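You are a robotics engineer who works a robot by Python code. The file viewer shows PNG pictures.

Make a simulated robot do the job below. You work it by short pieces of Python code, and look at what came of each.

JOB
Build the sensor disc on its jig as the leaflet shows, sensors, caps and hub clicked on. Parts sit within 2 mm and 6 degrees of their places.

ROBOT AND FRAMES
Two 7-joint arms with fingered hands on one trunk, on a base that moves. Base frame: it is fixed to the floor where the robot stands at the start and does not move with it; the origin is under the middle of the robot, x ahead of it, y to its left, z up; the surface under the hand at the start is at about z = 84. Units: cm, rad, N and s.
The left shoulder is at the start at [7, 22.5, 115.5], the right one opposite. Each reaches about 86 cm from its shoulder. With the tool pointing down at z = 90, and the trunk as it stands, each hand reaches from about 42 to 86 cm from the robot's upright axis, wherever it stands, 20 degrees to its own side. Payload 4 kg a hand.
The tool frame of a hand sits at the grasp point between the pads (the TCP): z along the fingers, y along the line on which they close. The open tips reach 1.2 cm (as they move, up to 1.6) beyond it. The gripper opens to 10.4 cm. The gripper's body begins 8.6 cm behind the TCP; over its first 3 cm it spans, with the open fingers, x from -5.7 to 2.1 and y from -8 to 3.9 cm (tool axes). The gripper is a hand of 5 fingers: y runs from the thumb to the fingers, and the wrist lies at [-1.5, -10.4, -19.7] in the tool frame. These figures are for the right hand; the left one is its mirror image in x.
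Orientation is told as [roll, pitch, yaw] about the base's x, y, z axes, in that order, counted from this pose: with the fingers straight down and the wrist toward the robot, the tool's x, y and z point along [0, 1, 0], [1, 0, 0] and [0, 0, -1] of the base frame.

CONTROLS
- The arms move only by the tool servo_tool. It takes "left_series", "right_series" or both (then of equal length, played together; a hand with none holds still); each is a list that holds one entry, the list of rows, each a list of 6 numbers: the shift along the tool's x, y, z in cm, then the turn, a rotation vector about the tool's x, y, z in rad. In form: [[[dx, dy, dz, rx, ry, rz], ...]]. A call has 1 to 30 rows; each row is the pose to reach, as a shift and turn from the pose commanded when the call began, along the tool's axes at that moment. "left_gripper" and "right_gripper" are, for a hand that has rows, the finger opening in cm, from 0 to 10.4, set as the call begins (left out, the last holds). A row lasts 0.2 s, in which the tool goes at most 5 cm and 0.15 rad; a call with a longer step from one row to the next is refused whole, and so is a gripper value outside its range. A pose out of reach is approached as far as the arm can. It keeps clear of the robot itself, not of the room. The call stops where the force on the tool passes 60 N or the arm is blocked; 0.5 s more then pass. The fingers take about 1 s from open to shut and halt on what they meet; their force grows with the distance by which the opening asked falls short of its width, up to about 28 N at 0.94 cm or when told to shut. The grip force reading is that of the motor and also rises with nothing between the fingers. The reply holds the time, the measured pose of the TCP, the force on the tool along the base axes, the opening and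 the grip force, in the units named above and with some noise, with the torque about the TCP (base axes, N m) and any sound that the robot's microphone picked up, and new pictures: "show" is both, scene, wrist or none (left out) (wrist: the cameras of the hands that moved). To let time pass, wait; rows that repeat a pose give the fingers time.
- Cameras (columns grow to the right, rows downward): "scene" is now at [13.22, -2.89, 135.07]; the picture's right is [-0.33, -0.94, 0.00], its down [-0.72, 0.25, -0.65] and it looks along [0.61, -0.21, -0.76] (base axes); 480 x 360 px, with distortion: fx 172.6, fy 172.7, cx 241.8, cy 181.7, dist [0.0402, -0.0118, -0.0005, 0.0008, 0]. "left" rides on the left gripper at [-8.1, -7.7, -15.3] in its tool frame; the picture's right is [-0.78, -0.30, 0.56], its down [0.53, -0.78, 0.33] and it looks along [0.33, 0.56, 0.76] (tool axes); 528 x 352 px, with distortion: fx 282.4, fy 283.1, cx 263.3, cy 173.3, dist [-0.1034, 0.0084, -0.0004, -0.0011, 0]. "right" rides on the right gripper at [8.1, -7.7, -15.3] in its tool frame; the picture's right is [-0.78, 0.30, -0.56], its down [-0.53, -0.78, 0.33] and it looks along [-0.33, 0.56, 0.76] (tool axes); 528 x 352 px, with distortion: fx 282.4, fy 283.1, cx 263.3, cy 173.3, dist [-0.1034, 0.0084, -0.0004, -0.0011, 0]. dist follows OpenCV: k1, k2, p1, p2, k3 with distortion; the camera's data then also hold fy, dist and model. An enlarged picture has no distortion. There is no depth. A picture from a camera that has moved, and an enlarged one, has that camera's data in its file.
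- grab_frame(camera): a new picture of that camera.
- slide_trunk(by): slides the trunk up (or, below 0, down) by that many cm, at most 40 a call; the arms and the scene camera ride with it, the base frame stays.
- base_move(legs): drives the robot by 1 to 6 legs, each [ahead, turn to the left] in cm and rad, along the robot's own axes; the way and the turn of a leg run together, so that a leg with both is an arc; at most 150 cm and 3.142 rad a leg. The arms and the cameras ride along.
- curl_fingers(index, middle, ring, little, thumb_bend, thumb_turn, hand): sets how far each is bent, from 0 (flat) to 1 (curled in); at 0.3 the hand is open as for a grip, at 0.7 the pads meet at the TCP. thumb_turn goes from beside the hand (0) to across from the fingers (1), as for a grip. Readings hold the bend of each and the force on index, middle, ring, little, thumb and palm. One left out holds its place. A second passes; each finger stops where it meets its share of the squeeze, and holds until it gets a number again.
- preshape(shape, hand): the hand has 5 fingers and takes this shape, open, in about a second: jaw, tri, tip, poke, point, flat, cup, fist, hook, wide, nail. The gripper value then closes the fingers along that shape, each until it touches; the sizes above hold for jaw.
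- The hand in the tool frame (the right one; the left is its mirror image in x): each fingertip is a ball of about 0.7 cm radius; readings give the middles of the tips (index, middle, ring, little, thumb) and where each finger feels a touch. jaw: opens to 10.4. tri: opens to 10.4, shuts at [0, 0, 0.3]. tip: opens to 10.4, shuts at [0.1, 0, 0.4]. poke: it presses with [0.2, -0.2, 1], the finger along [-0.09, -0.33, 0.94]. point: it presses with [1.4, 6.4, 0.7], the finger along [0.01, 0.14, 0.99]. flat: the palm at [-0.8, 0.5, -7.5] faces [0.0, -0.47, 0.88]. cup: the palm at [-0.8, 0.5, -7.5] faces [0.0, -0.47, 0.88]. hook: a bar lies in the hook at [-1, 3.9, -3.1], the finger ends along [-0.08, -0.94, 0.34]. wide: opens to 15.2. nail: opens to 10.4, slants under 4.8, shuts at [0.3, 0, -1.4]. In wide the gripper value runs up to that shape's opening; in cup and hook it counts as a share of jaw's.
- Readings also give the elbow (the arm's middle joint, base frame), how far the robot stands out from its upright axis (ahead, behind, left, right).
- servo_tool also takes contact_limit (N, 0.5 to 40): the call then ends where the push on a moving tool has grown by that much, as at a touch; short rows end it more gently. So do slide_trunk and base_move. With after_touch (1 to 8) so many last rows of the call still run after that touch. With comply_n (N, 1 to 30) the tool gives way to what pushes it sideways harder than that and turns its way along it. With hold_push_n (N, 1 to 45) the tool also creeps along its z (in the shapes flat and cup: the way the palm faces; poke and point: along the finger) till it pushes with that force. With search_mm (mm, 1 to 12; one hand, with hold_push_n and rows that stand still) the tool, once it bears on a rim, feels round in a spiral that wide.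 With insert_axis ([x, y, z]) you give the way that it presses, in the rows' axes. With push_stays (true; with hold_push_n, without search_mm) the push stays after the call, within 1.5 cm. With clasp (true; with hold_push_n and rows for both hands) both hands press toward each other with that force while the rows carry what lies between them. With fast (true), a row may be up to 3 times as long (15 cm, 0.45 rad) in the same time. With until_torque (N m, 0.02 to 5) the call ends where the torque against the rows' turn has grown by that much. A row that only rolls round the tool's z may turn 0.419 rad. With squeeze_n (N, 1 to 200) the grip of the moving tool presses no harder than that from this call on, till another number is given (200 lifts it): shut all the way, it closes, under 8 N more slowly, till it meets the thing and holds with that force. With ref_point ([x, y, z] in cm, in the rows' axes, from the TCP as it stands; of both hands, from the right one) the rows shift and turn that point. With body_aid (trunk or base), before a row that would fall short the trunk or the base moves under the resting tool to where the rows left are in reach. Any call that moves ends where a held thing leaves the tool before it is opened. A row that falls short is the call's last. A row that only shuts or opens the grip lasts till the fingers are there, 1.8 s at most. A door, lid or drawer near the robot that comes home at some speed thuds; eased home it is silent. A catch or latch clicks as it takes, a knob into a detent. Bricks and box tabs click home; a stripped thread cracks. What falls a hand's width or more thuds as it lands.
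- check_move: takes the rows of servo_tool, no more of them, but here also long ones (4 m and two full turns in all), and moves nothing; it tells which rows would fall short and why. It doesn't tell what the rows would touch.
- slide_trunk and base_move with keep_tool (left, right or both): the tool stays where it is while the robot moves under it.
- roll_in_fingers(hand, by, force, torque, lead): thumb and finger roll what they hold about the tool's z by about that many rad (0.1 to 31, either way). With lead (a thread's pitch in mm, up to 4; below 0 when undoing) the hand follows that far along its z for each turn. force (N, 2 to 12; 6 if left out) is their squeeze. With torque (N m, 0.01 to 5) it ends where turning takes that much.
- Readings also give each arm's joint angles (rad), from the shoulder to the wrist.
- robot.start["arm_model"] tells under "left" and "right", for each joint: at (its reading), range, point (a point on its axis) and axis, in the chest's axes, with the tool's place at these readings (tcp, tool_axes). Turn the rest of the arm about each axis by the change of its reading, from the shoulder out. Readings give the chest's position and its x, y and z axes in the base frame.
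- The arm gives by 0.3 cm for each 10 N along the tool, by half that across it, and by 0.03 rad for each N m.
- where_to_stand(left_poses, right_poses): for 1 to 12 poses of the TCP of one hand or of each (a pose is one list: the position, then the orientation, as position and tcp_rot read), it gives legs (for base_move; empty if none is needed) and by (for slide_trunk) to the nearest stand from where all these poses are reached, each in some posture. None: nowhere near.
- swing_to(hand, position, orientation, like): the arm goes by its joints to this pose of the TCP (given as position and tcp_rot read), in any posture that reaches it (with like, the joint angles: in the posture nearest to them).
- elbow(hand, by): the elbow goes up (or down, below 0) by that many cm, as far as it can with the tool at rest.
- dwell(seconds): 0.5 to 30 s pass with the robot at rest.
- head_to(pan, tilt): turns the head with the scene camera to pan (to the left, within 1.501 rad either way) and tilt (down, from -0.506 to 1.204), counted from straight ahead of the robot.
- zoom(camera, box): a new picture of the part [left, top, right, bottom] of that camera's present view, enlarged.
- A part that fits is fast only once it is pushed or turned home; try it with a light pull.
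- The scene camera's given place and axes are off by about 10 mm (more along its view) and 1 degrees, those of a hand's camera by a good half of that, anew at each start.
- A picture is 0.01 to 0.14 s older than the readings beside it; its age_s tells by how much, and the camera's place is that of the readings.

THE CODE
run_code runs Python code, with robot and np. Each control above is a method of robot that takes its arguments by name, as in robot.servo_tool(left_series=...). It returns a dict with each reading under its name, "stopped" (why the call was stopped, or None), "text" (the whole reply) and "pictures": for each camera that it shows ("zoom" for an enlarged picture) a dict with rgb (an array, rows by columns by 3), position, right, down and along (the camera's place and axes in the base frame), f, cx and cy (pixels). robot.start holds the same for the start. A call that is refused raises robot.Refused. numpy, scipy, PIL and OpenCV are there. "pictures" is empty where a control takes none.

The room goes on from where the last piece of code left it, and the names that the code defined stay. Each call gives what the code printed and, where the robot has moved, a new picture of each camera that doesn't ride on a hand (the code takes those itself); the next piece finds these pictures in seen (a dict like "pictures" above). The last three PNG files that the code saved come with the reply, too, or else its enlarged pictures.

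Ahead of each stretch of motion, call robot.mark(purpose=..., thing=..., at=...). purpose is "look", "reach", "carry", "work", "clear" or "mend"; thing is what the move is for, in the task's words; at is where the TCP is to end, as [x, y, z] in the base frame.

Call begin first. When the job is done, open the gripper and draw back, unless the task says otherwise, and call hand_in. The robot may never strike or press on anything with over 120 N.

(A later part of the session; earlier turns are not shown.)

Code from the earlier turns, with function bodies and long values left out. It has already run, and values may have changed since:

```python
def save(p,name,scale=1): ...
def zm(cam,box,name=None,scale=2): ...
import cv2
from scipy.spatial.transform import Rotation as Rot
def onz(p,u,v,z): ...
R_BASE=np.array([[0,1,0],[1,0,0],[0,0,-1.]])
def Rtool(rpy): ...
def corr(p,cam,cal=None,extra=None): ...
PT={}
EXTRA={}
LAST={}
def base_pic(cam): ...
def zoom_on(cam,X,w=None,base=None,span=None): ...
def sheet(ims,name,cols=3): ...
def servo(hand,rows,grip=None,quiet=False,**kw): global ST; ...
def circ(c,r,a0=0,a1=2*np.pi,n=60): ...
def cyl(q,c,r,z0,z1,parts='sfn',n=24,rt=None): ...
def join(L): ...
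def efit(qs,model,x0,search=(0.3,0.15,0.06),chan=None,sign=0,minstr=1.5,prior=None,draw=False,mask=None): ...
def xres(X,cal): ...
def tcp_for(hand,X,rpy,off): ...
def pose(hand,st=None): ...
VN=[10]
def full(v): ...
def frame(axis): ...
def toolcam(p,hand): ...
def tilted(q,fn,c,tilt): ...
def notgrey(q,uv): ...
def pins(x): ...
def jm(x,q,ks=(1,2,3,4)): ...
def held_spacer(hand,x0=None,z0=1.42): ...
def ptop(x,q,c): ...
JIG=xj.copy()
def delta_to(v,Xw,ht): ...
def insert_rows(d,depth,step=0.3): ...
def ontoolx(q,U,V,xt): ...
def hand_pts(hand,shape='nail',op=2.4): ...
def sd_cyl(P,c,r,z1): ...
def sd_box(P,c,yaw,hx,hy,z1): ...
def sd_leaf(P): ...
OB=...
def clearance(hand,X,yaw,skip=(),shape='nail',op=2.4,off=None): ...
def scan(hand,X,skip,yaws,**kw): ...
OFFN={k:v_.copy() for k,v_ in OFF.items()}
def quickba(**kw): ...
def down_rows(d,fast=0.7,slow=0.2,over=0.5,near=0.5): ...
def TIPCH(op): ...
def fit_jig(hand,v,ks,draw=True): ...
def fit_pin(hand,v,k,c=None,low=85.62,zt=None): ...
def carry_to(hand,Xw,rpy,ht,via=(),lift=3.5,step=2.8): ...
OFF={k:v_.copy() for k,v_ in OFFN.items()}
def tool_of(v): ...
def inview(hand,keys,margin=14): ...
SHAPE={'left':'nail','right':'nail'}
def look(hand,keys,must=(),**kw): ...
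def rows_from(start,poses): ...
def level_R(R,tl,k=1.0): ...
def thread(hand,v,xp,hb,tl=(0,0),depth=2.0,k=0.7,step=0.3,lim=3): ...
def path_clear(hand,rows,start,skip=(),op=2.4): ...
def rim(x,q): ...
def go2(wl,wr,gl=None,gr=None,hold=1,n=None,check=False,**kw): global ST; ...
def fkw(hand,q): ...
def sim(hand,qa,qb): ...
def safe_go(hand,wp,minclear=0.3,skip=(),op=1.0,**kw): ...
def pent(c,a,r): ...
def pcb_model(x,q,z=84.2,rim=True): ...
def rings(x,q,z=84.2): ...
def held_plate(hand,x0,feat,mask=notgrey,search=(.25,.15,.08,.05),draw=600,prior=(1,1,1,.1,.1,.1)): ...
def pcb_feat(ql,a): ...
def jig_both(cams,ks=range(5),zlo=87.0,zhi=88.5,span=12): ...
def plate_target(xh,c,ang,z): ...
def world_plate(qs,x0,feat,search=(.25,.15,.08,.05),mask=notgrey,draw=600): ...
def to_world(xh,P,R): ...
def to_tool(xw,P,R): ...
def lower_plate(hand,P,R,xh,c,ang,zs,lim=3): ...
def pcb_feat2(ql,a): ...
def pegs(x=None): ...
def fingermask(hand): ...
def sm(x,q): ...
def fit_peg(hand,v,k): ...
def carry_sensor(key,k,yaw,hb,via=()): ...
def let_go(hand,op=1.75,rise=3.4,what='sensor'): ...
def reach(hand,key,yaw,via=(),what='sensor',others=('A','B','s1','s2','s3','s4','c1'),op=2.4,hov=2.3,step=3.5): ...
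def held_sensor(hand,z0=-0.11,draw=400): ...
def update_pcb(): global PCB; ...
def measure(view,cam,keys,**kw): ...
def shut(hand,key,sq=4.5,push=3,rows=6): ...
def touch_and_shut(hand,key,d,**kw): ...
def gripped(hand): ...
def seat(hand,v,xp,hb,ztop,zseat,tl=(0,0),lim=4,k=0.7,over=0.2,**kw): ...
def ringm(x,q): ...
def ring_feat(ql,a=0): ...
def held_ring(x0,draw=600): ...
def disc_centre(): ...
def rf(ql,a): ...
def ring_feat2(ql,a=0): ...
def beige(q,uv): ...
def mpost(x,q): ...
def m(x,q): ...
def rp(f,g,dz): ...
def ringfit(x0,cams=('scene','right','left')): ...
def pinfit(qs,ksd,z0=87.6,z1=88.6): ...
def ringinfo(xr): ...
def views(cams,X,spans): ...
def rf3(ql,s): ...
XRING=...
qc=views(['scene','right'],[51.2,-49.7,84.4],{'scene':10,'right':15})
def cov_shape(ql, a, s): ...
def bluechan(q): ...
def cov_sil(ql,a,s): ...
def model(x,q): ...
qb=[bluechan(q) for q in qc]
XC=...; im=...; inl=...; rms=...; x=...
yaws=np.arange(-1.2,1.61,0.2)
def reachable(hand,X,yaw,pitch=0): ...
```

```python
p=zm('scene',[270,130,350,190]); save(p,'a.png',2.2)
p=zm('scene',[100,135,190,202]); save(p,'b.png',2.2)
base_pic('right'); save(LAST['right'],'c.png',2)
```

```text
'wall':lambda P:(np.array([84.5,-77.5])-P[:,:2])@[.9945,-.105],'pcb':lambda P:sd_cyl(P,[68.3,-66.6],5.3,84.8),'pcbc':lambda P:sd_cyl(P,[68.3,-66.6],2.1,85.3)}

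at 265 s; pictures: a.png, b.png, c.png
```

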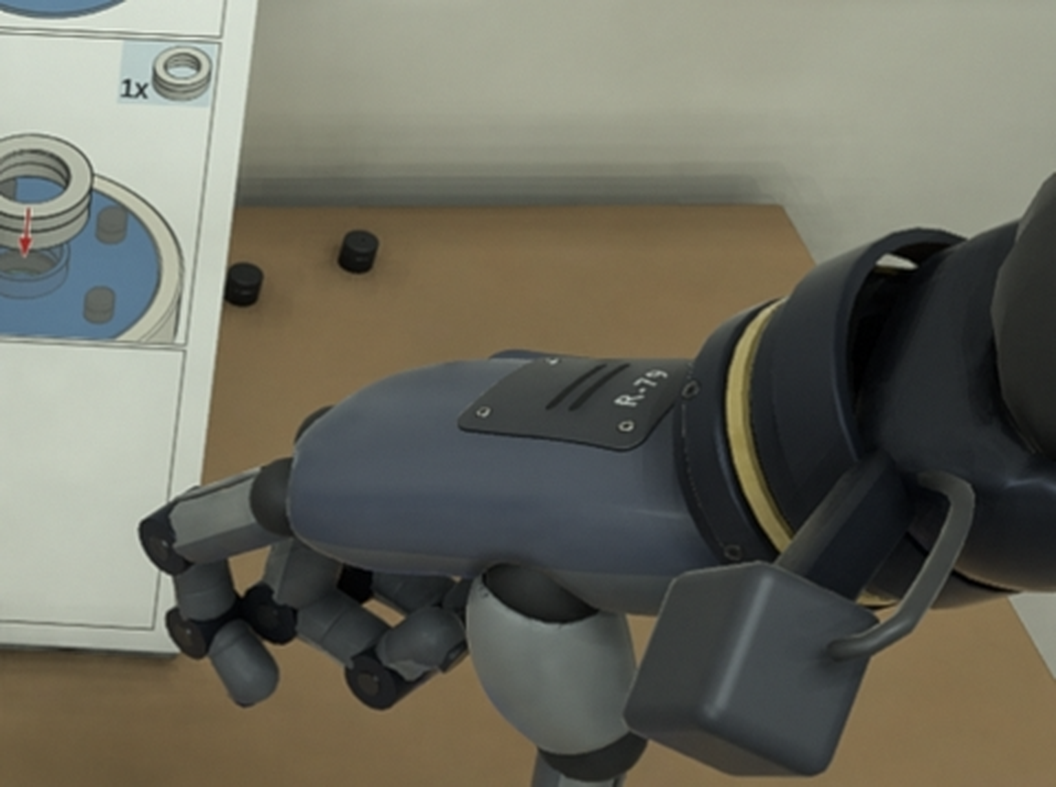

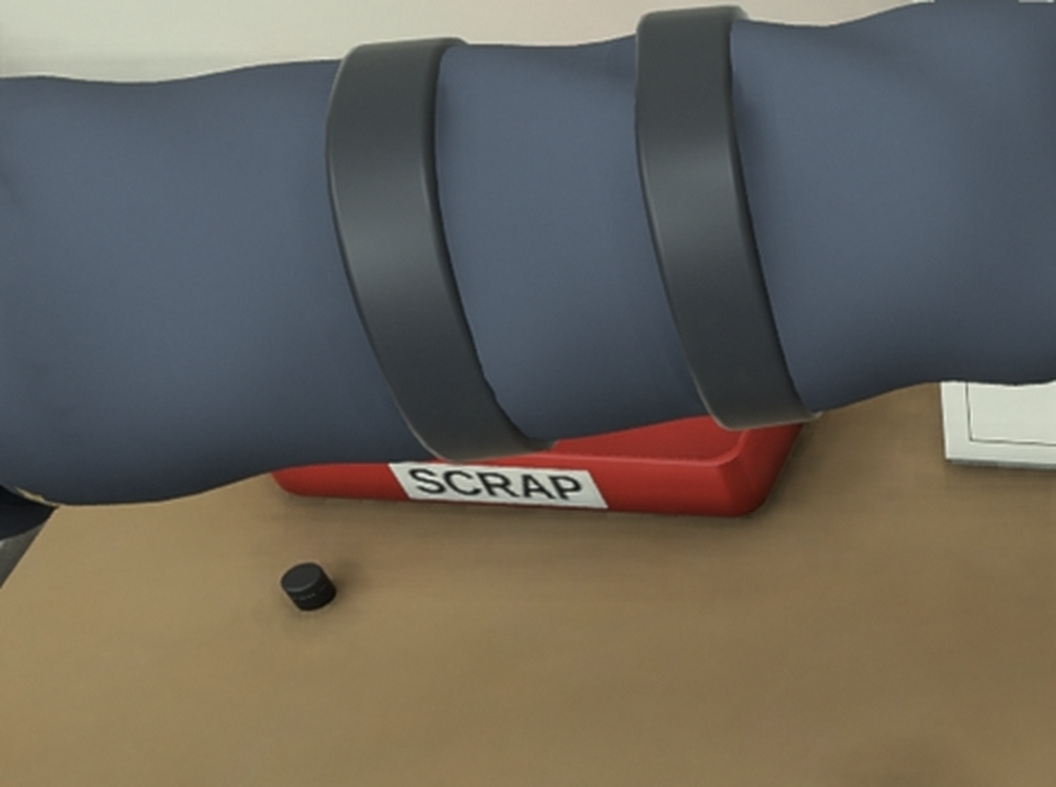

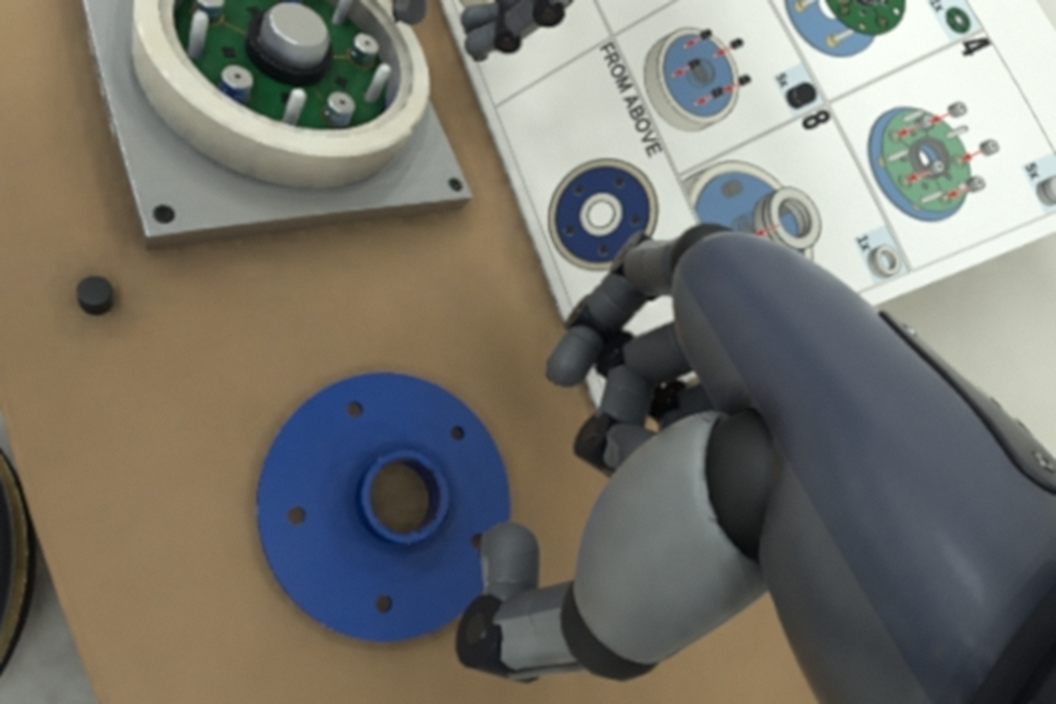

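```python
pw=zm('scene',[370,195,450,255]); save(pw,'a.png',2.2)
pw2=zm('scene',[0,165,100,240]); save(pw2,'b.png',2.2)
base_pic('scene'); save(LAST['scene'],'c.png',2.5)
```

```text
at 265 s; pictures: a.png, b.png, c.png
```

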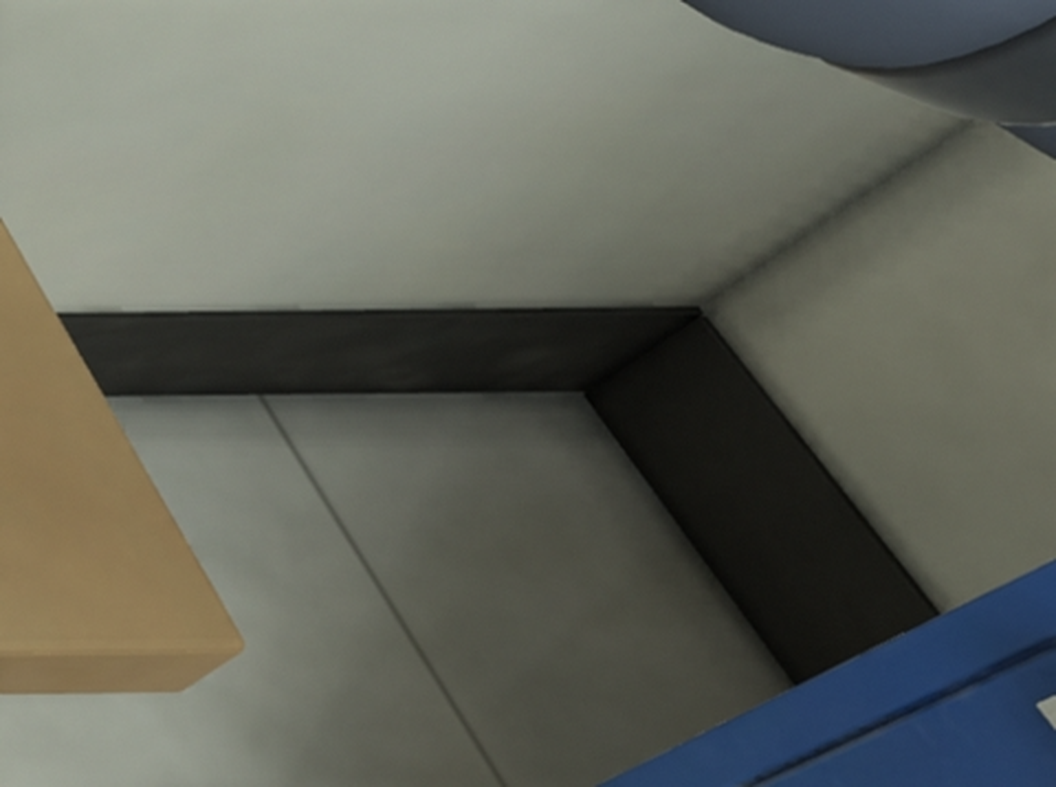

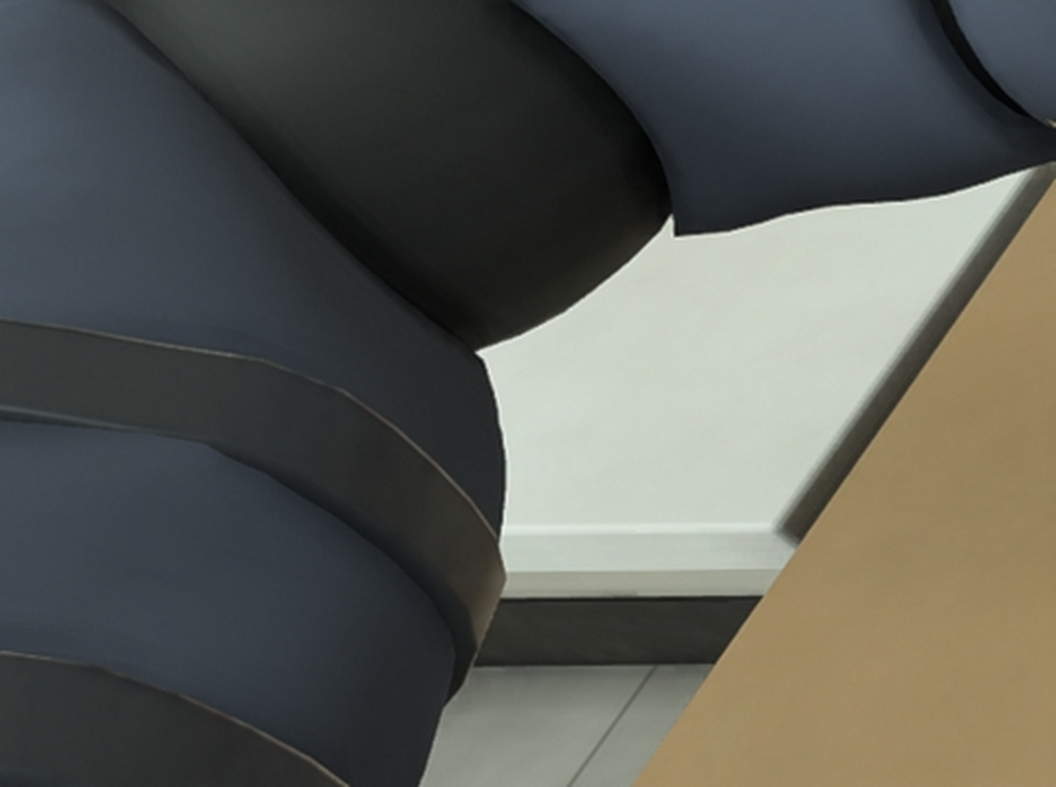

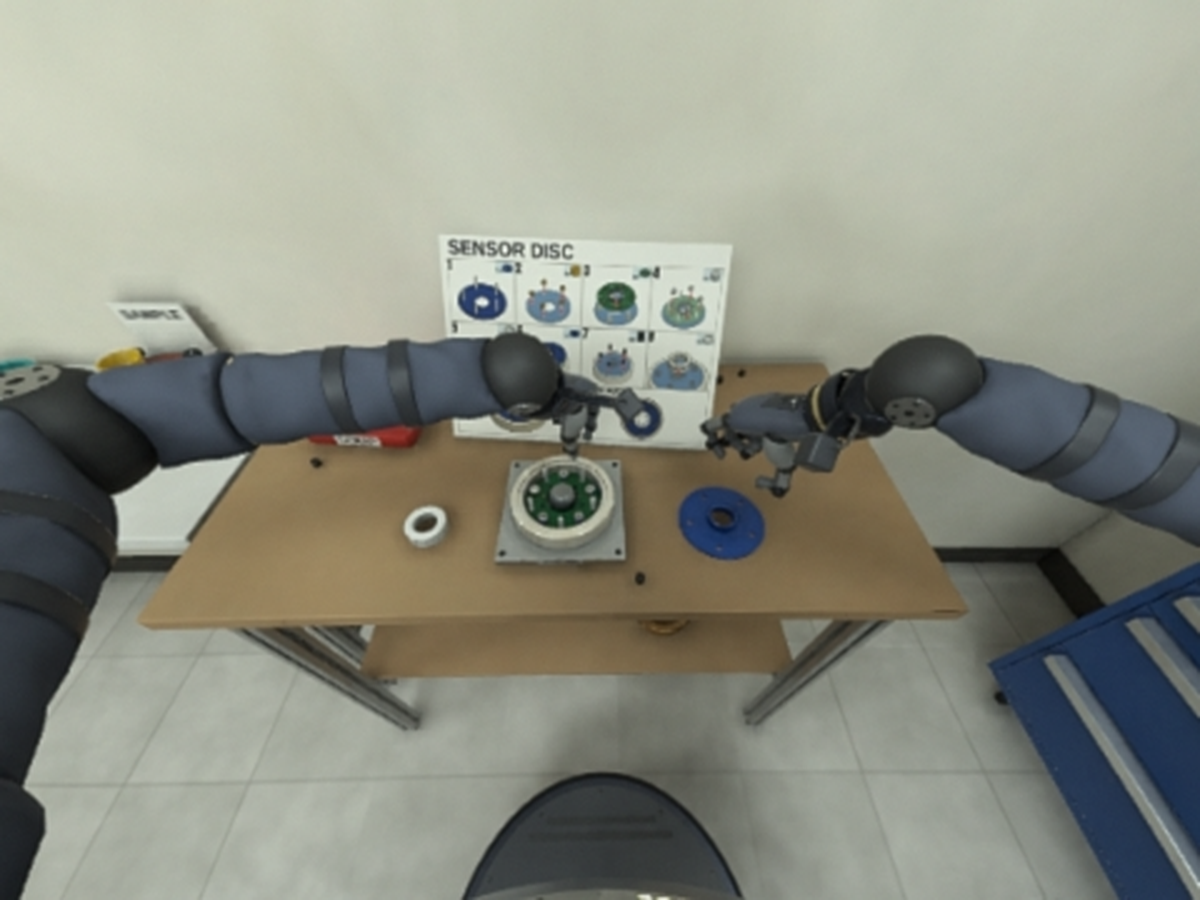

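```python
qw=corr(pw,'scene'); qw2=corr(pw2,'scene'); n=np.array([.9945,-.105])
for q,uv in ((qw,(110,395)),(qw,(585,391)),(qw2,(480,666)),(qw2,(710,663))):
    X=onz(q,uv[0]/2.2,uv[1]/2.2,0); print(X, 'beyond table edge',(X[:2]-[84.5,-77.5])@n)
for k in ('c4','c5'): print(k,(PT[k][:2]-[84.5,-77.5])@n)
q=corr(LAST['scene'],'scene')
pz=zm('scene',[262,88,342,148]); save(pz,'a.png',2.2)
qa=corr(zm('scene',[270,130,350,190]),'scene')
for uv in ((240,206),(780,205)): X=onz(qa,uv[0]/2.2,uv[1]/2.2,84); print('table edge',X,(X[:2]-[84.5,-77.5])@n)
```

```text
[  77.35 -152.76    0.  ] beyond table edge 0.7873258224929983
[  73.74 -183.64    0.  ] beyond table edge 0.4466958717113158
[109.1  124.12   0.  ] beyond table edge 3.2931868956392147
[107.1  106.17   0.  ] beyond table edge 3.1872181612480257
c4 -2.569564717359922
c5 -4.412599825867353
table edge [ 87.22 -60.7   84.  ] 0.9441761702351034
table edge [ 84.76 -81.09  84.  ] 0.6405386527308002
at 265 s; pictures: a.png
```

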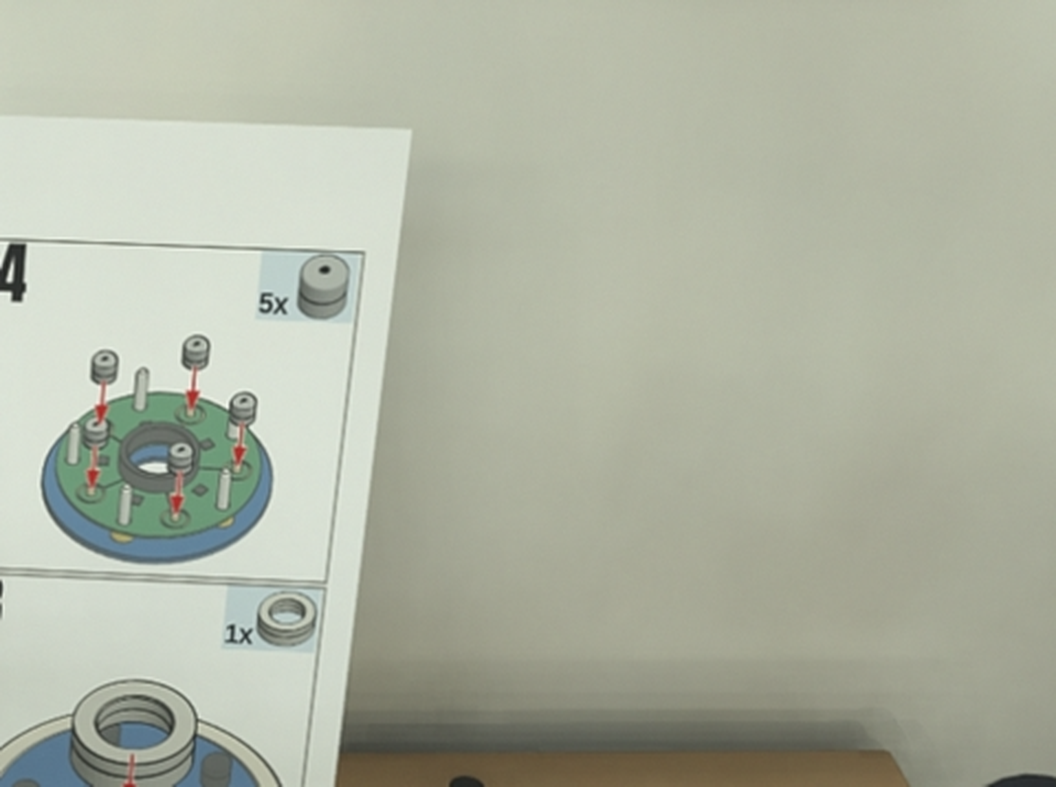

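```python
OB['wall']=lambda P:(np.array([84.5,-77.5])-P[:,:2])@[.9945,-.105]+2.7
for k in ['G0','G1','G2','G3','G4','collar']: OB.pop(k,None)
OB['ring']=lambda P:sd_cyl(P,[56.0,-27.78],7.1,88.27)
SHAPE['left']='tip'; OFF['left']=np.array([-0.03,-0.08,0.35])
scan('left',[*PT['c1'][:2],84.94],['c1'],yaws,shape='tip')
# tray check
pt=corr(zm('scene',[100,135,190,202]),'scene')
for uv,z in (((290,494),84),((750,516),84),((728,462),87.1),((308,577),85.0)): print(onz(pt,uv[0]/2.2,uv[1]/2.2,z))
yawc=XC[3]+np.pi/10; cc=np.array([51.41,-49.73,84.28]); PC=np.array([0.17,-0.07,-1.45])
hr=tcp_for('right',cc+[0,0,0.75+2.6],[0,0,yawc],PC); print(hr)
yl=-0.3; hl=tcp_for('left',[*PT['c1'][:2],84.94+3.6],[0,0,yl],OFF['left'])-[0.8,0,0]
wl=[([60.5,-20,94.5],[0,0,-.4]),([64,3,93.5],[0,0,yl]),(hl,[0,0,yl])]; wr=[(hr,[0,0,yawc])]
go2(wl,wr,check=True)
```

```text
-1.2:1.4 tray  -1.0:1.2 tray  -0.8:0.8 tray  -0.6:0.5 tray  -0.4:0.3 tray  -0.2:0.2 tray  -0.0:0.2 tray  0.2:0.3 tray  0.4:0.6 tray  0.6:1.0 tray  0.8:1.4 tray  1.0:2.0 tray  1.2:2.6 tray  1.4:3.2 tray  1.6:2.6 tray
[74.7  12.39 84.  ]
[71.61 -3.82 84.  ]
[71.17 -4.16 87.1 ]
[69.59  9.81 85.  ]
[ 51.56 -49.83  86.18]
18 every row is in reach
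left fingertips at the last pose, as now bent (base frame): [[70.2, 8.5, 88.2], [70.7, 10.1, 88.2], [68.9, 12.3, 94.2], [69.1, 13.6, 94.8], [67.1, 10.3, 88.3]]
right fingertips at the last pose, as now bent (base frame): [[54.0, -48.1, 87.6], [51.8, -50.8, 90.9], [52.4, -52.3, 91.7], [52.9, -53.3, 92.4], [48.9, -51.4, 87.6]]
1:3.0P2 2:3.3P1 3:3.5P1 4:4.5P1 5:5.2ring 6:6.3ring 7:8.0hub 8:7.4hub 9:7.6hub 10:8.6tray 11:8.3tray 12:8.0tray 13:7.0tray 14:5.5tray 15:4.1tray 16:3.1tray 17:2.5tray 18:2.5tray
1:14.0leaflet 2:13.9leaflet 3:13.7leaflet 4:13.5leaflet 5:13.2leaflet 6:13.0leaflet 7:12.6leaflet 8:12.3leaflet 9:12.0leaflet 10:11.7leaflet 11:11.4leaflet 12:11.1leaflet 13:10.8leaflet 14:10.6leaflet 15:10.4leaflet 16:10.3leaflet 17:10.2leaflet 18:10.2leaflet
at 265 s; pictures: scene, 1007_zoom.png
```

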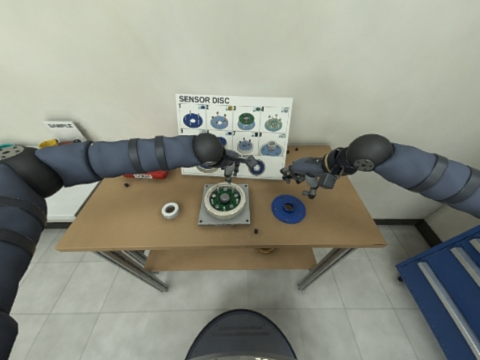

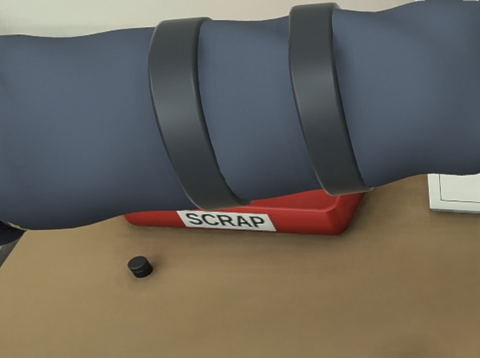

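```python
PT['c1'][:2]=[69.59,9.81]
yl=-0.95; hl=tcp_for('left',[*PT['c1'][:2],84.94+3.4],[0,0,yl],OFF['left'])
wl=[([60.5,-20,94.5],[0,0,-.55]),([65,4,93.5],[0,0,-.85]),(hl,[0,0,yl])]
go2(wl,wr,check=True)
robot.mark(purpose='reach',thing='cover',at=list((hr-[0,0,2.6]).round(1)))
ST=robot.preshape(shape='tip',hand='left')
go2(wl,wr,gl=2.4,gr=4.7)
def blue_plate(hand,x0,search=(.25,.15,.08,.05),prior=(1,1,1,.1,.1,.1),draw=600):
    P,R=pose(hand); p=zoom_on(hand,P+R@(R_BASE@np.array(x0[:3])),span=14); q0=toolcam(p,hand); q=bluechan(q0)
    def model(x,q): return tilted(q,lambda ql:cov_sil(ql,x[3],CS),np.array(x[:3]),x[4:6])
    mk=lambda q,uv:notgrey(q0,uv)
    x=efit(q,model,x0,search=search[:2],prior=[1,1,.01,.1,.003,.003],mask=mk)[0]
    x,rms,inl,im=efit(q,model,x,search=search[1:],prior=list(prior),mask=mk)
    im=efit(q0,model,x,search=(.02,),prior=[1e-6]*6,draw=draw)[3]
    print('plate',x.round(3).tolist(),'rms %.3f inl %.2f'%(rms,inl)); return x,im
CS=[5.995,.24,.346,1.616,1.01]
base_pic('right'); P,R=pose('right'); x0=to_tool(np.r_[cc,XC[3],0,0],P,R); print(x0)
xh,im=blue_plate('right',x0); sheet(im,'a.png',1); print(to_world(xh,P,R))
```

```text
18 every row is in reach
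left fingertips at the last pose, as now bent (base frame): [[69.9, 7.7, 88.0], [71.3, 8.7, 88.0], [71.2, 11.5, 94.0], [72.1, 12.4, 94.6], [68.5, 11.0, 88.1]]
right fingertips at the last pose, as now bent (base frame): [[54.0, -48.1, 87.6], [51.8, -50.8, 90.9], [52.4, -52.3, 91.7], [52.9, -53.3, 92.4], [48.9, -51.4, 87.6]]
1:3.0P2 2:3.3P1 3:3.5P1 4:4.5P1 5:5.2ring 6:6.1ring 7:7.9hub 8:7.5hub 9:8.0hub 10:8.6tray 11:8.2tray 12:7.8tray 13:7.0tray 14:5.4tray 15:3.9tray 16:2.8tray 17:2.2tray 18:2.2tray
1:14.0leaflet 2:13.9leaflet 3:13.7leaflet 4:13.5leaflet 5:13.2leaflet 6:13.0leaflet 7:12.6leaflet 8:12.3leaflet 9:12.0leaflet 10:11.7leaflet 11:11.4leaflet 12:11.1leaflet 13:10.8leaflet 14:10.6leaflet 15:10.4leaflet 16:10.3leaflet 17:10.2leaflet 18:10.2leaflet
t 271.4 left [69.51, 9.54, 88.54] [-0.003, -0.001, -0.949] F [-1.2, 0.3, -0.5] T [0.0, -0.01, 0.0] open 2.49 grip 0.1 ff [0.2, 0.0, 0.1, 0.0, 0.1, 0.1] stopped None
    left joints allow a turn about the tool's z of: [0.698, -3.491] | right joints allow a turn about the tool's z of: [2.443, -3.316]
t 271.4 right [51.64, -49.94, 86.12] [0.004, 0.006, 0.581] F [-0.3, -0.3, 0.1] T [0.0, 0.0, 0.0] open 4.77 grip 0.1 ff [0.0, 0.1, 0.0, 0.0, 0.0, 0.0] stopped None
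    left joints allow a turn about the tool's z of: [0.698, -3.491] | right joints allow a turn about the tool's z of: [2.443, -3.316]
[-0.1   0.27 -1.82 -0.31  0.   -0.  ]
plate [-0.07, 0.14, -1.888, -0.315, -0.001, -0.005] rms 0.011 inl 0.58
[ 51.51 -49.83  84.21   0.27  -0.    -0.  ]
at 271 s; pictures: scene, a.png
```

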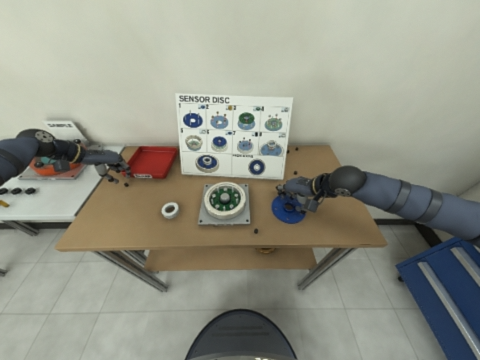

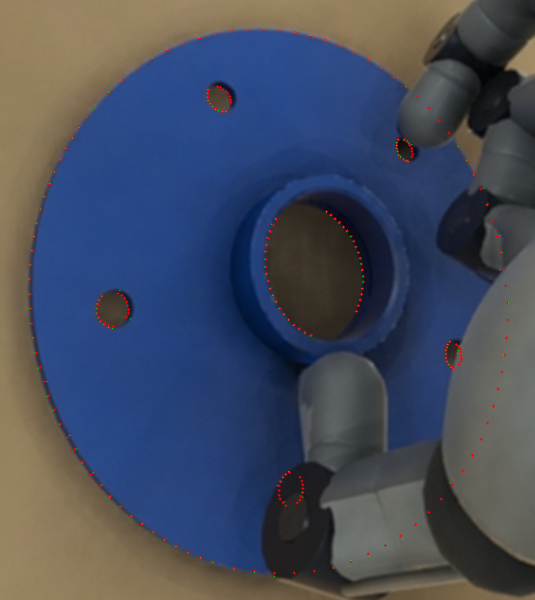

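```python
d=R_BASE@xh[:3]-[PC[0],PC[1],-0.72]; print(d)
r=servo('right',down_rows(d),contact_limit=2)
P,R=pose('right'); base_pic('right'); xh,im=blue_plate('right',np.r_[PC[1],PC[0],0.72,xh[3],0,0]); sheet(im,'a.png',1)
e=R_BASE@xh[:3]-PC; print(e)
assert abs(xh[2]-0.72)<0.25 and np.abs(e[:2]).max()<0.3
r=servo('right',[[e[0],e[1],0,0,0,0]]*6,grip=0,squeeze_n=9,hold_push_n=2.5)
base_pic('right'); xh,im=blue_plate('right',np.r_[PC[1],PC[0],xh[2:4],0,0]); sheet(im,'b.png',1); print(gripped('right'),ST['right_fingertips'])
```

```text
[-0.03  0.    2.61]
t 273.4 right [51.61, -49.88, 83.67] [0.004, 0.006, 0.581] F [1.0, -0.8, 0.2] T [0.02, 0.03, 0.03] open 4.77 grip 0.0 ff [0.0, 0.0, 0.1, 0.1, 0.2, 0.0] stopped stopped in row 7 (right hand): the force on the tool changed by as much as was asked; the commanded pose now lies on the row's line, as far along as the tool got
    right joints allow a turn about the tool's z of: [2.443, -3.316] | stopped in row 7 (right hand): the force on the tool changed by as much as was asked; the commanded pose now lies on the row's line, as far along as the tool got
plate [-0.086, 0.138, 0.487, -0.315, 0.005, -0.003] rms 0.009 inl 0.56
[-0.03 -0.02  0.96]
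t 275.8 right [51.59, -49.91, 83.68] [0.001, 0.002, 0.581] F [-0.7, -1.0, 3.1] T [0.04, -0.02, 0.0] open 3.48 grip 10.1 ff [9.7, 0.0, 0.1, 0.0, 9.2, 0.0] stopped None
    left_mean force: [-0.11, -0.35, -0.28] | right_mean force: [-0.77, -0.63, 3.03] | right_touch: [[0.24, 2.09, -1.33], -, -, -, [0.21, -1.98, -1.41]] | right joints allow a turn about the tool's z of: [2.443, -3.316]
plate [-0.042, 0.273, 0.568, -0.308, 0.006, -0.001] rms 0.010 inl 0.59
True [[0.17, 2.37, -1.4], [-0.96, -0.2, -5.96], [-2.5, -0.38, -6.5], [-3.73, -0.64, -7.07], [0.15, -2.64, -1.53]]
at 276 s; pictures: scene, a.png, b.png
```

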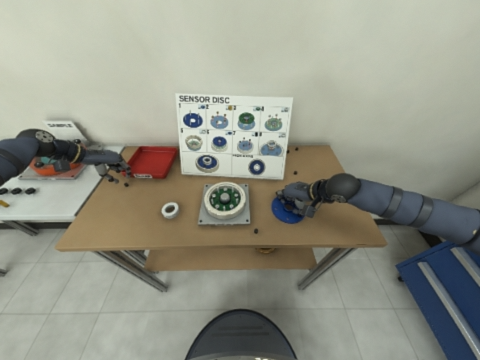

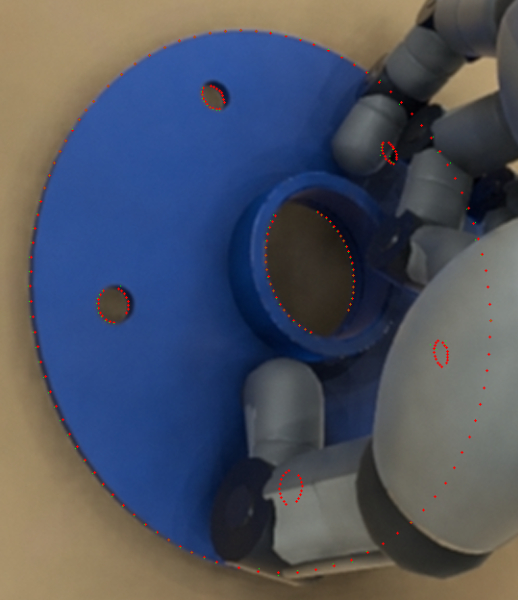

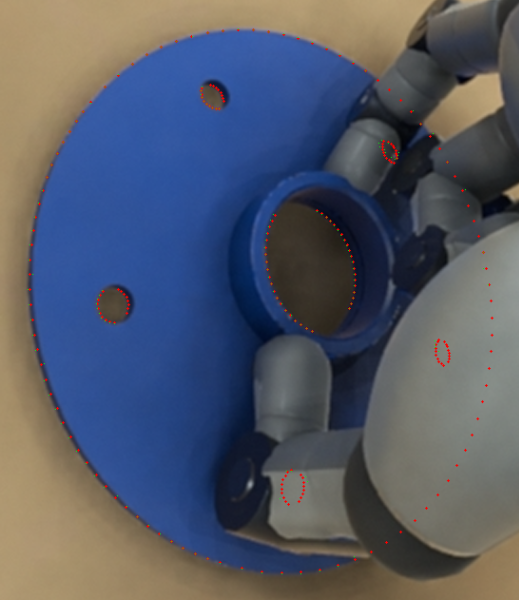

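```python
P,R=pose('right'); T,Rg=plate_target(xh,JIG[:2],JIG[2],90.5)
robot.mark(purpose='carry',thing='cover',at=list(plate_target(xh,JIG[:2],JIG[2],88.25)[0].round(1)))
Rm=R@Rot.from_rotvec(0.45*Rot.from_matrix(R.T@Rg).as_rotvec()).as_matrix()
wp=[(P+[0,0,1.6],R),(P+[.4,1.5,5.0],R),(np.array([53.6,-40,91.0]),Rm),(T+[-.3,-1.5,.7],Rg),(T,Rg)]
r=safe_go('right',wp,op=4.0,step=2.6,hold=1)
base_pic('right'); xh,im=blue_plate('right',xh); sheet(im,'a.png',1); print(gripped('right'))
P,R=pose('right'); print(to_world(xh,P,R)); save(LAST['right'],'b.png',2)
base_pic('scene'); save(zoom_on('scene',[56,-27.7,88.5],span=18),'c.png',2)
```

```text
14 rows; least clearance (1.89, 'P3', 14)
t 279.2 right [56.17, -27.82, 89.68] [-0.003, 0.002, 0.831] F [-0.5, 0.3, -0.6] T [-0.04, 0.02, 0.06] open 3.52 grip 3.7 ff [4.3, 0.1, 0.0, 0.0, 4.3, 0.0] stopped None
    right_touch: [[0.17, 2.08, -1.39], -, -, -, [0.17, -1.99, -1.52]] | right joints allow a turn about the tool's z of: [2.793, -2.967]
plate [0.019, 0.232, 0.487, -0.312, 0.004, 0.027] rms 0.011 inl 0.36
True
[ 55.9  -27.71  90.12   0.52  -0.02   0.02]
at 279 s; pictures: scene, a.png, b.png, c.png
```

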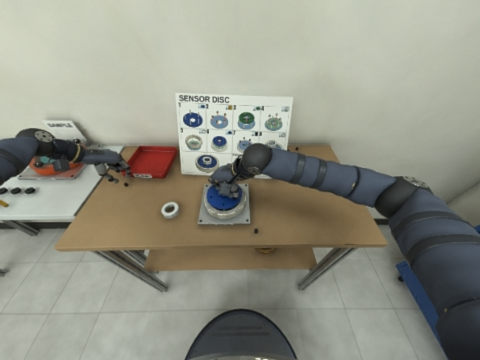

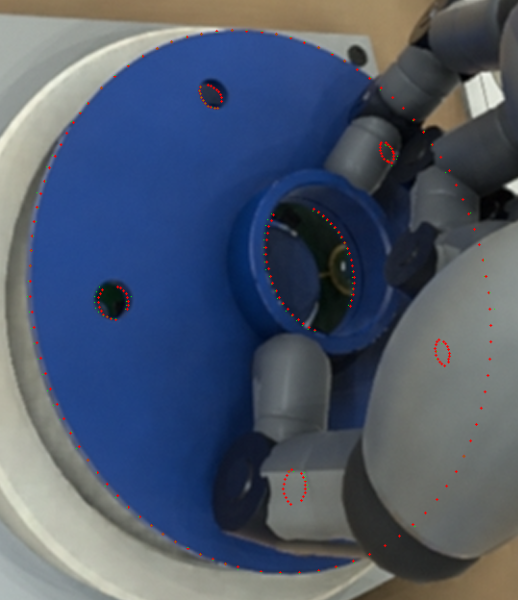

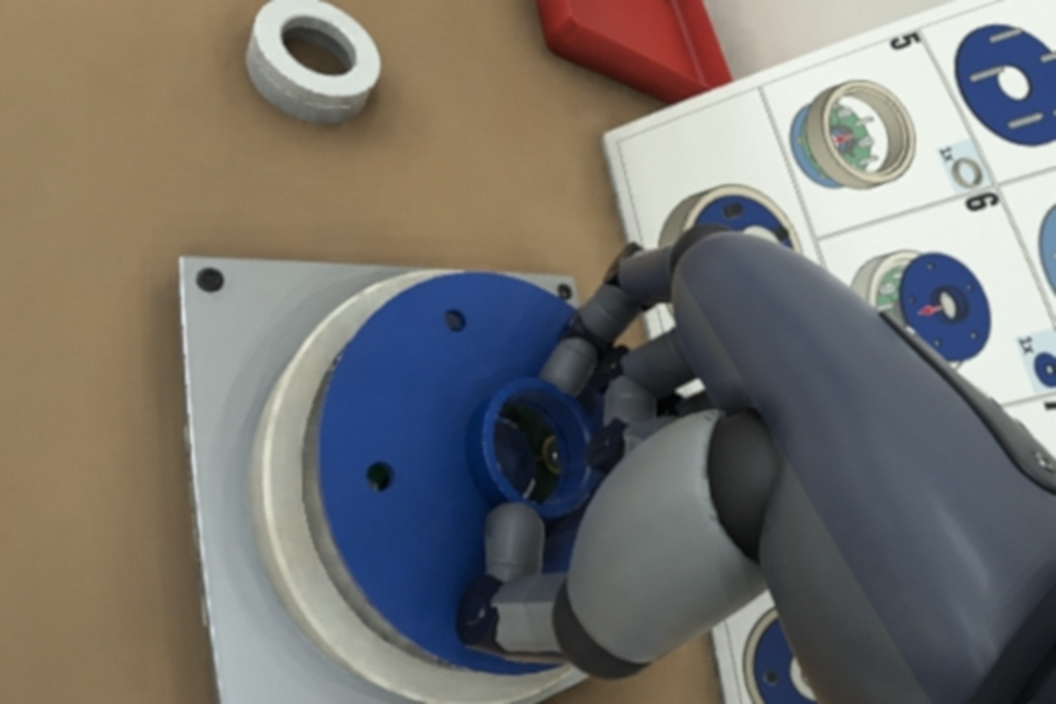

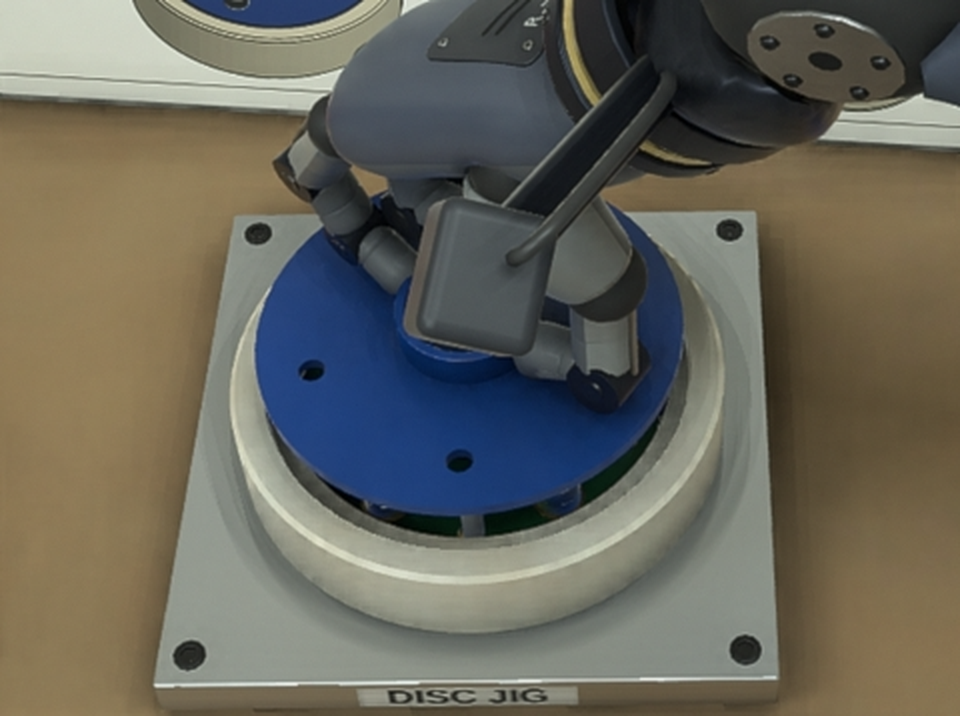

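```python
qs=views(['scene','right'],[56,-27.7,89.0],{'scene':13,'right':15.5}); vR='R%d'%VN[0]; print([k for k in EXTRA][-3:], EXTRA[vR])
def cov_top(ql,a):
    az=np.arctan2(*(-ql['position'][:2])[::-1]); L=[]
    for h in pent([0,0],a,4.5): L+=[circ([*h,0],.36,n=20)]
    L+=[cyl(ql,[0,0],5.995,-.24,0,'f',n=70),cyl(ql,[0,0],5.995,-.24,0,'n',n=50)]
    return join(L)
def blueish(q,uv):
    im=cv2.GaussianBlur(q['rgb'],(3,3),0).astype(int); m=((im[...,2]>im[...,0]*1.7+10)&(im[...,2]>60)).astype(np.uint8); m=cv2.dilate(m,np.ones((7,7),np.uint8)); H,W=m.shape
    return (m[np.clip(uv[:,1].astype(int),0,H-1),np.clip(uv[:,0].astype(int),0,W-1)]>0)&notgrey(q,uv)
P,R=tool_of(vR); xw0=to_world(xh,P,R); print('from hand',xw0.round(3))
def mc(x,q): return tilted(q,lambda ql:cov_top(ql,x[3]),np.array(x[:3]),x[4:6])
for sub in ([0,1],[0],[1]):
    x,rms,inl,im=efit([qs[i] for i in sub],mc,xw0,search=(.2,.12,.08,.05),prior=[1,1,1 if len(sub)>1 else .03,.1,.1,.1],draw=650,mask=blueish); print(sub,x.round(3).tolist(),round(rms,3),round(inl,2))
    if len(sub)>1: xw=x.copy(); sheet(im,'a.png',2)
def mr(x,q): return tilted(q,lambda ql:rf3(ql,XRING[5:]),np.array([x[0],x[1],XRING[2]]),[0,0])
ims=[]
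for q in qs:
    x,rms,inl,im=efit([q],mr,XRING[:2],search=(.2,.12,.08,.05),draw=600,mask=beige); print(q['cam'],'ring',(x-XRING[:2]).round(3),round(inl,2)); ims+=im
sheet(ims,'b.png',2)
```

```text
['S80', 'R83', 'S82'] [ 0.01  0.04  0.06  0.   -0.    0.  ]
from hand [ 55.92 -27.66  90.18   0.52  -0.02   0.02]
[0, 1] [55.871, -27.669, 90.265, 0.509, -0.024, 0.009] 0.012 0.32
[0] [55.846, -27.683, 90.257, 0.499, -0.02, -0.001] 0.01 0.33
[1] [55.889, -27.653, 90.226, 0.51, -0.023, 0.003] 0.011 0.35
scene ring [0.   0.01] 0.41
right ring [0.   0.03] 0.35
at 279 s; pictures: a.png, b.png
```

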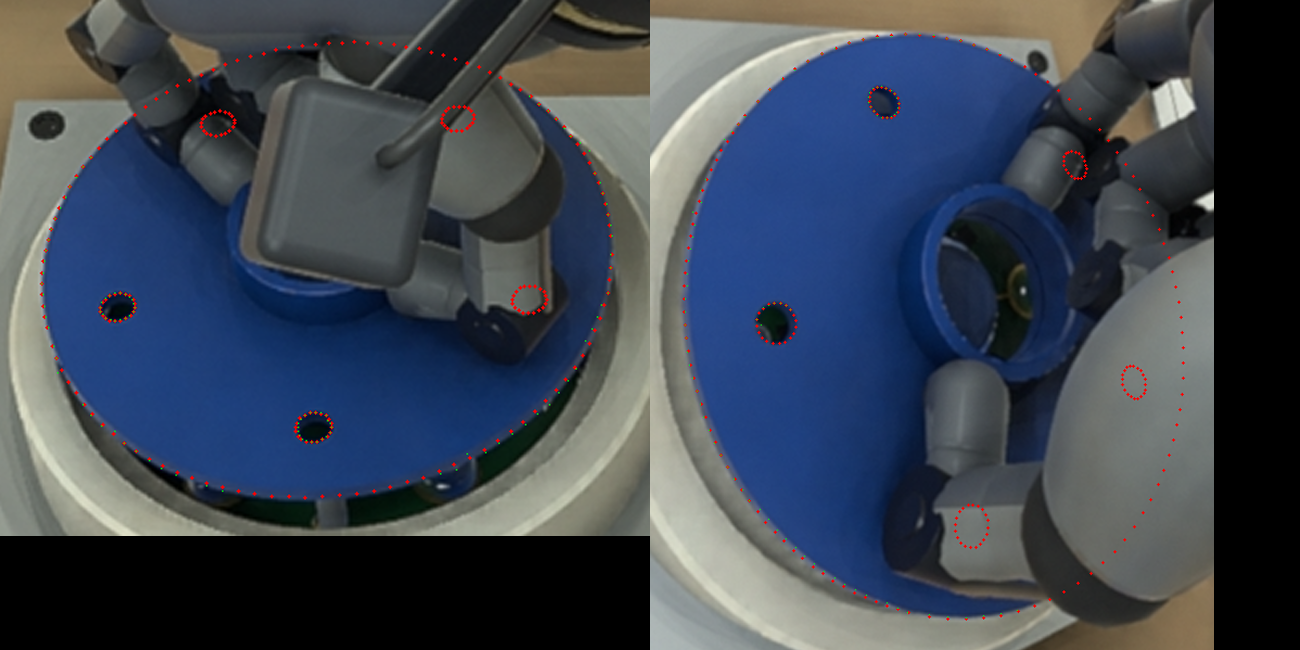

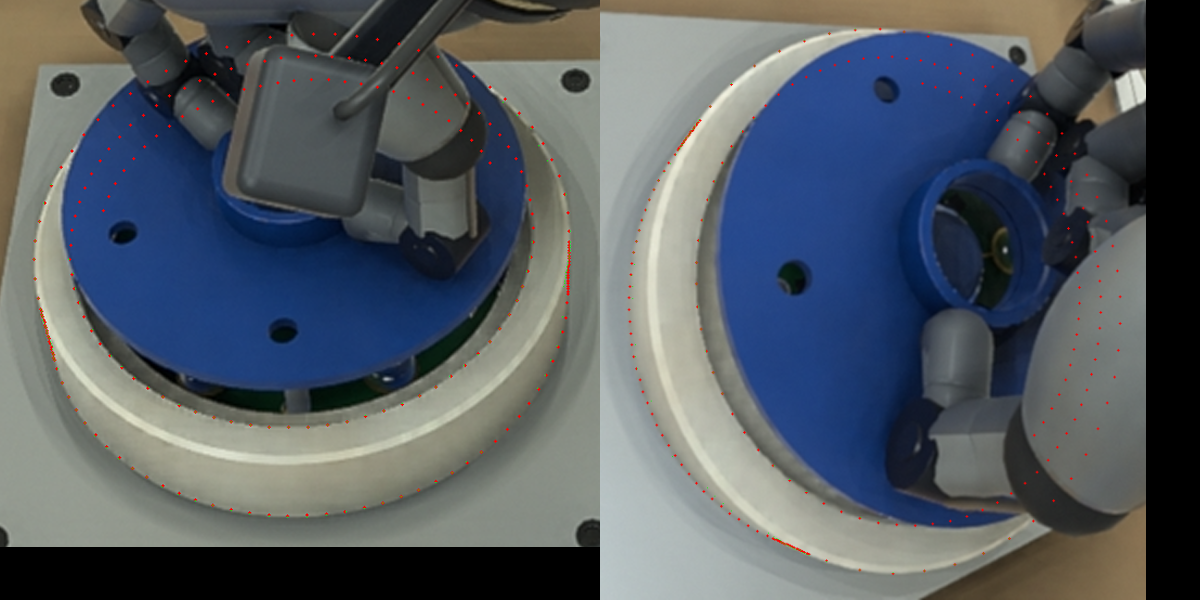

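```python
xw[:2]=[55.875,-27.665]; xw[2]=90.24; xw[3]=0.509; xw[4:]=[-0.023,0.007]
P,R=tool_of(vR); xh2=to_tool(xw,P,R); print(xh2.round(3))
zs=[89.65,89.4,89.25,89.1,88.95,88.8,88.65,88.5,88.35,88.22,88.1,88.0]
r=lower_plate('right',P,R,xh2,[55.945,-27.765],JIG[2],zs,lim=3)
qs=views(['scene','right'],[56,-27.7,88.0],{'scene':13,'right':15.5}); vR='R%d'%VN[0]
P,R=tool_of(vR); xw0=to_world(xh2,P,R); print('from hand',xw0.round(3))
xw,rms,inl,im=efit(qs,mc,xw0,search=(.2,.12,.08,.05),prior=[1,1,1,.1,.1,.1],draw=650,mask=blueish); print(xw.round(3).tolist(),round(rms,3),round(inl,2)); sheet(im,'a.png',2)
```

```text
[-0.01  0.26  0.54 -0.32 -0.01  0.02]
t 282.5 right [56.23, -28.04, 87.62] [0.004, -0.021, 0.839] F [1.0, 1.6, -0.8] T [-0.01, 0.01, -0.02] open 3.56 grip 6.7 ff [6.1, 0.0, 0.0, 0.0, 4.5, 0.0] stopped stopped in row 13 (right hand): the force on the tool changed by as much as was asked; the commanded pose now lies on the row's line, as far along as the tool got
    right_touch: [[0.34, 1.99, -1.41], -, -, -, [0.3, -2.02, -1.49]] | right joints allow a turn about the tool's z of: [2.793, -2.967] | stopped in row 13 (right hand): the force on the tool changed by as much as was asked; the commanded pose now lies on the row's line, as far along as the tool got
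S84 B [ 62.65 -36.11   0.42] d [-0.03  0.01] rms 0.005 inl 0.55
from hand [ 55.99 -27.77  88.19   0.52  -0.    -0.  ]
[55.805, -27.748, 88.474, 0.526, 0.007, 0.027] 0.011 0.29
at 282 s; pictures: scene, a.png
```

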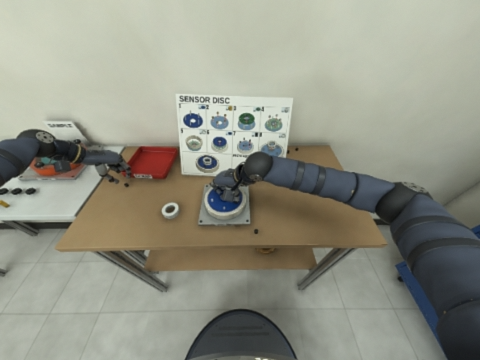

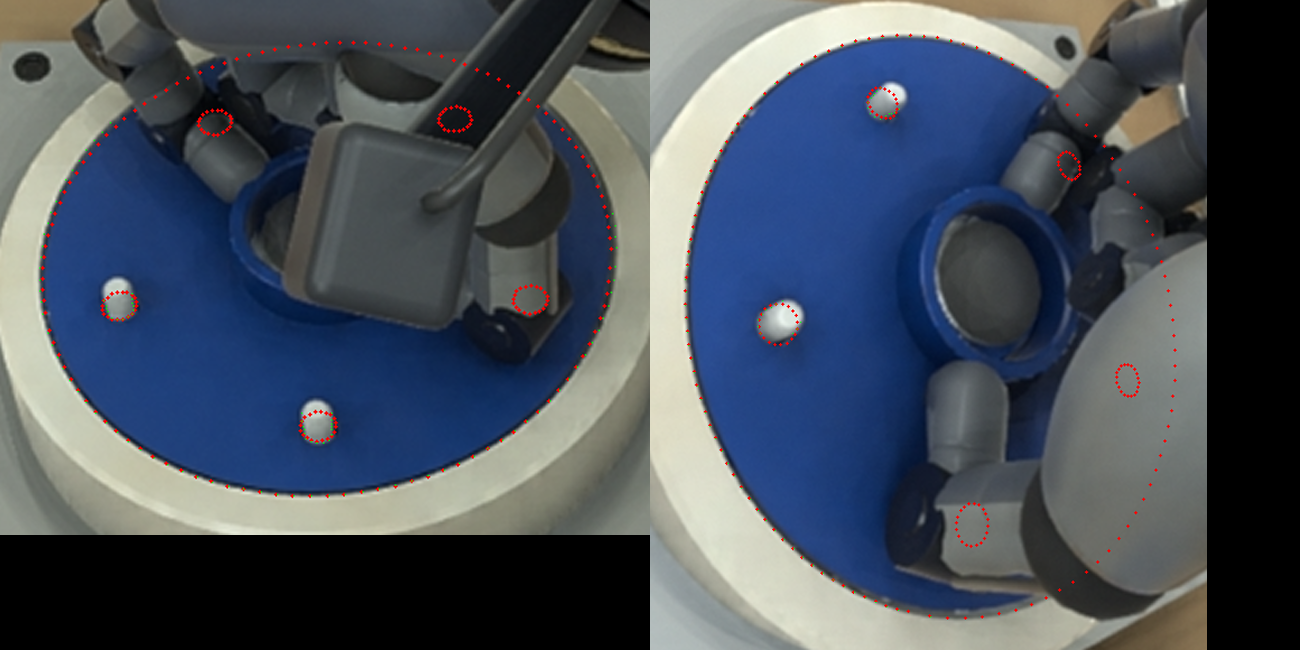

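```python
r=let_go('right',op=4.7,rise=3.4,what='cover')
qs=views(['scene','right'],[56,-27.7,88.0],{'scene':13,'right':15.5})
save(qs[0],'a.png',2.2); save(qs[1],'b.png',2.2)
def cov_seat(ql,a):
    az=np.arctan2(*(-ql['position'][:2])[::-1]); L=[]
    for h in pent([0,0],a,4.5):
        d=h-ql['position'][:2]; ah=np.arctan2(d[1],d[0]); L+=[circ([*h,0],.345,ah+2.0,ah+2*np.pi-2.0,10)]
    L+=[circ([0,0,0],5.995,n=120),circ([0,0,1.01],1.63,az+2.2,az+2*np.pi-2.2,20)]
    return join(L)
def ms(x,q): return tilted(q,lambda ql:cov_seat(ql,x[3]),np.array(x[:3]),x[4:6])
for z in (88.2,88.45):
    xw,rms,inl,im=efit(qs,ms,[55.95,-27.76,z,.522,0,0],search=(.15,.1,.06,.04),prior=[1,1,1,.1,.1,.1],draw=650,mask=blueish); print(xw.round(3).tolist(),round(rms,3),round(inl,2))
sheet(im,'c.png',2)
```

```text
[55.864, -27.703, 88.41, 0.534, 0.008, -0.019] 0.013 0.37
[55.864, -27.702, 88.413, 0.533, 0.007, -0.019] 0.014 0.37
at 285 s; pictures: scene, a.png, b.png, c.png
```

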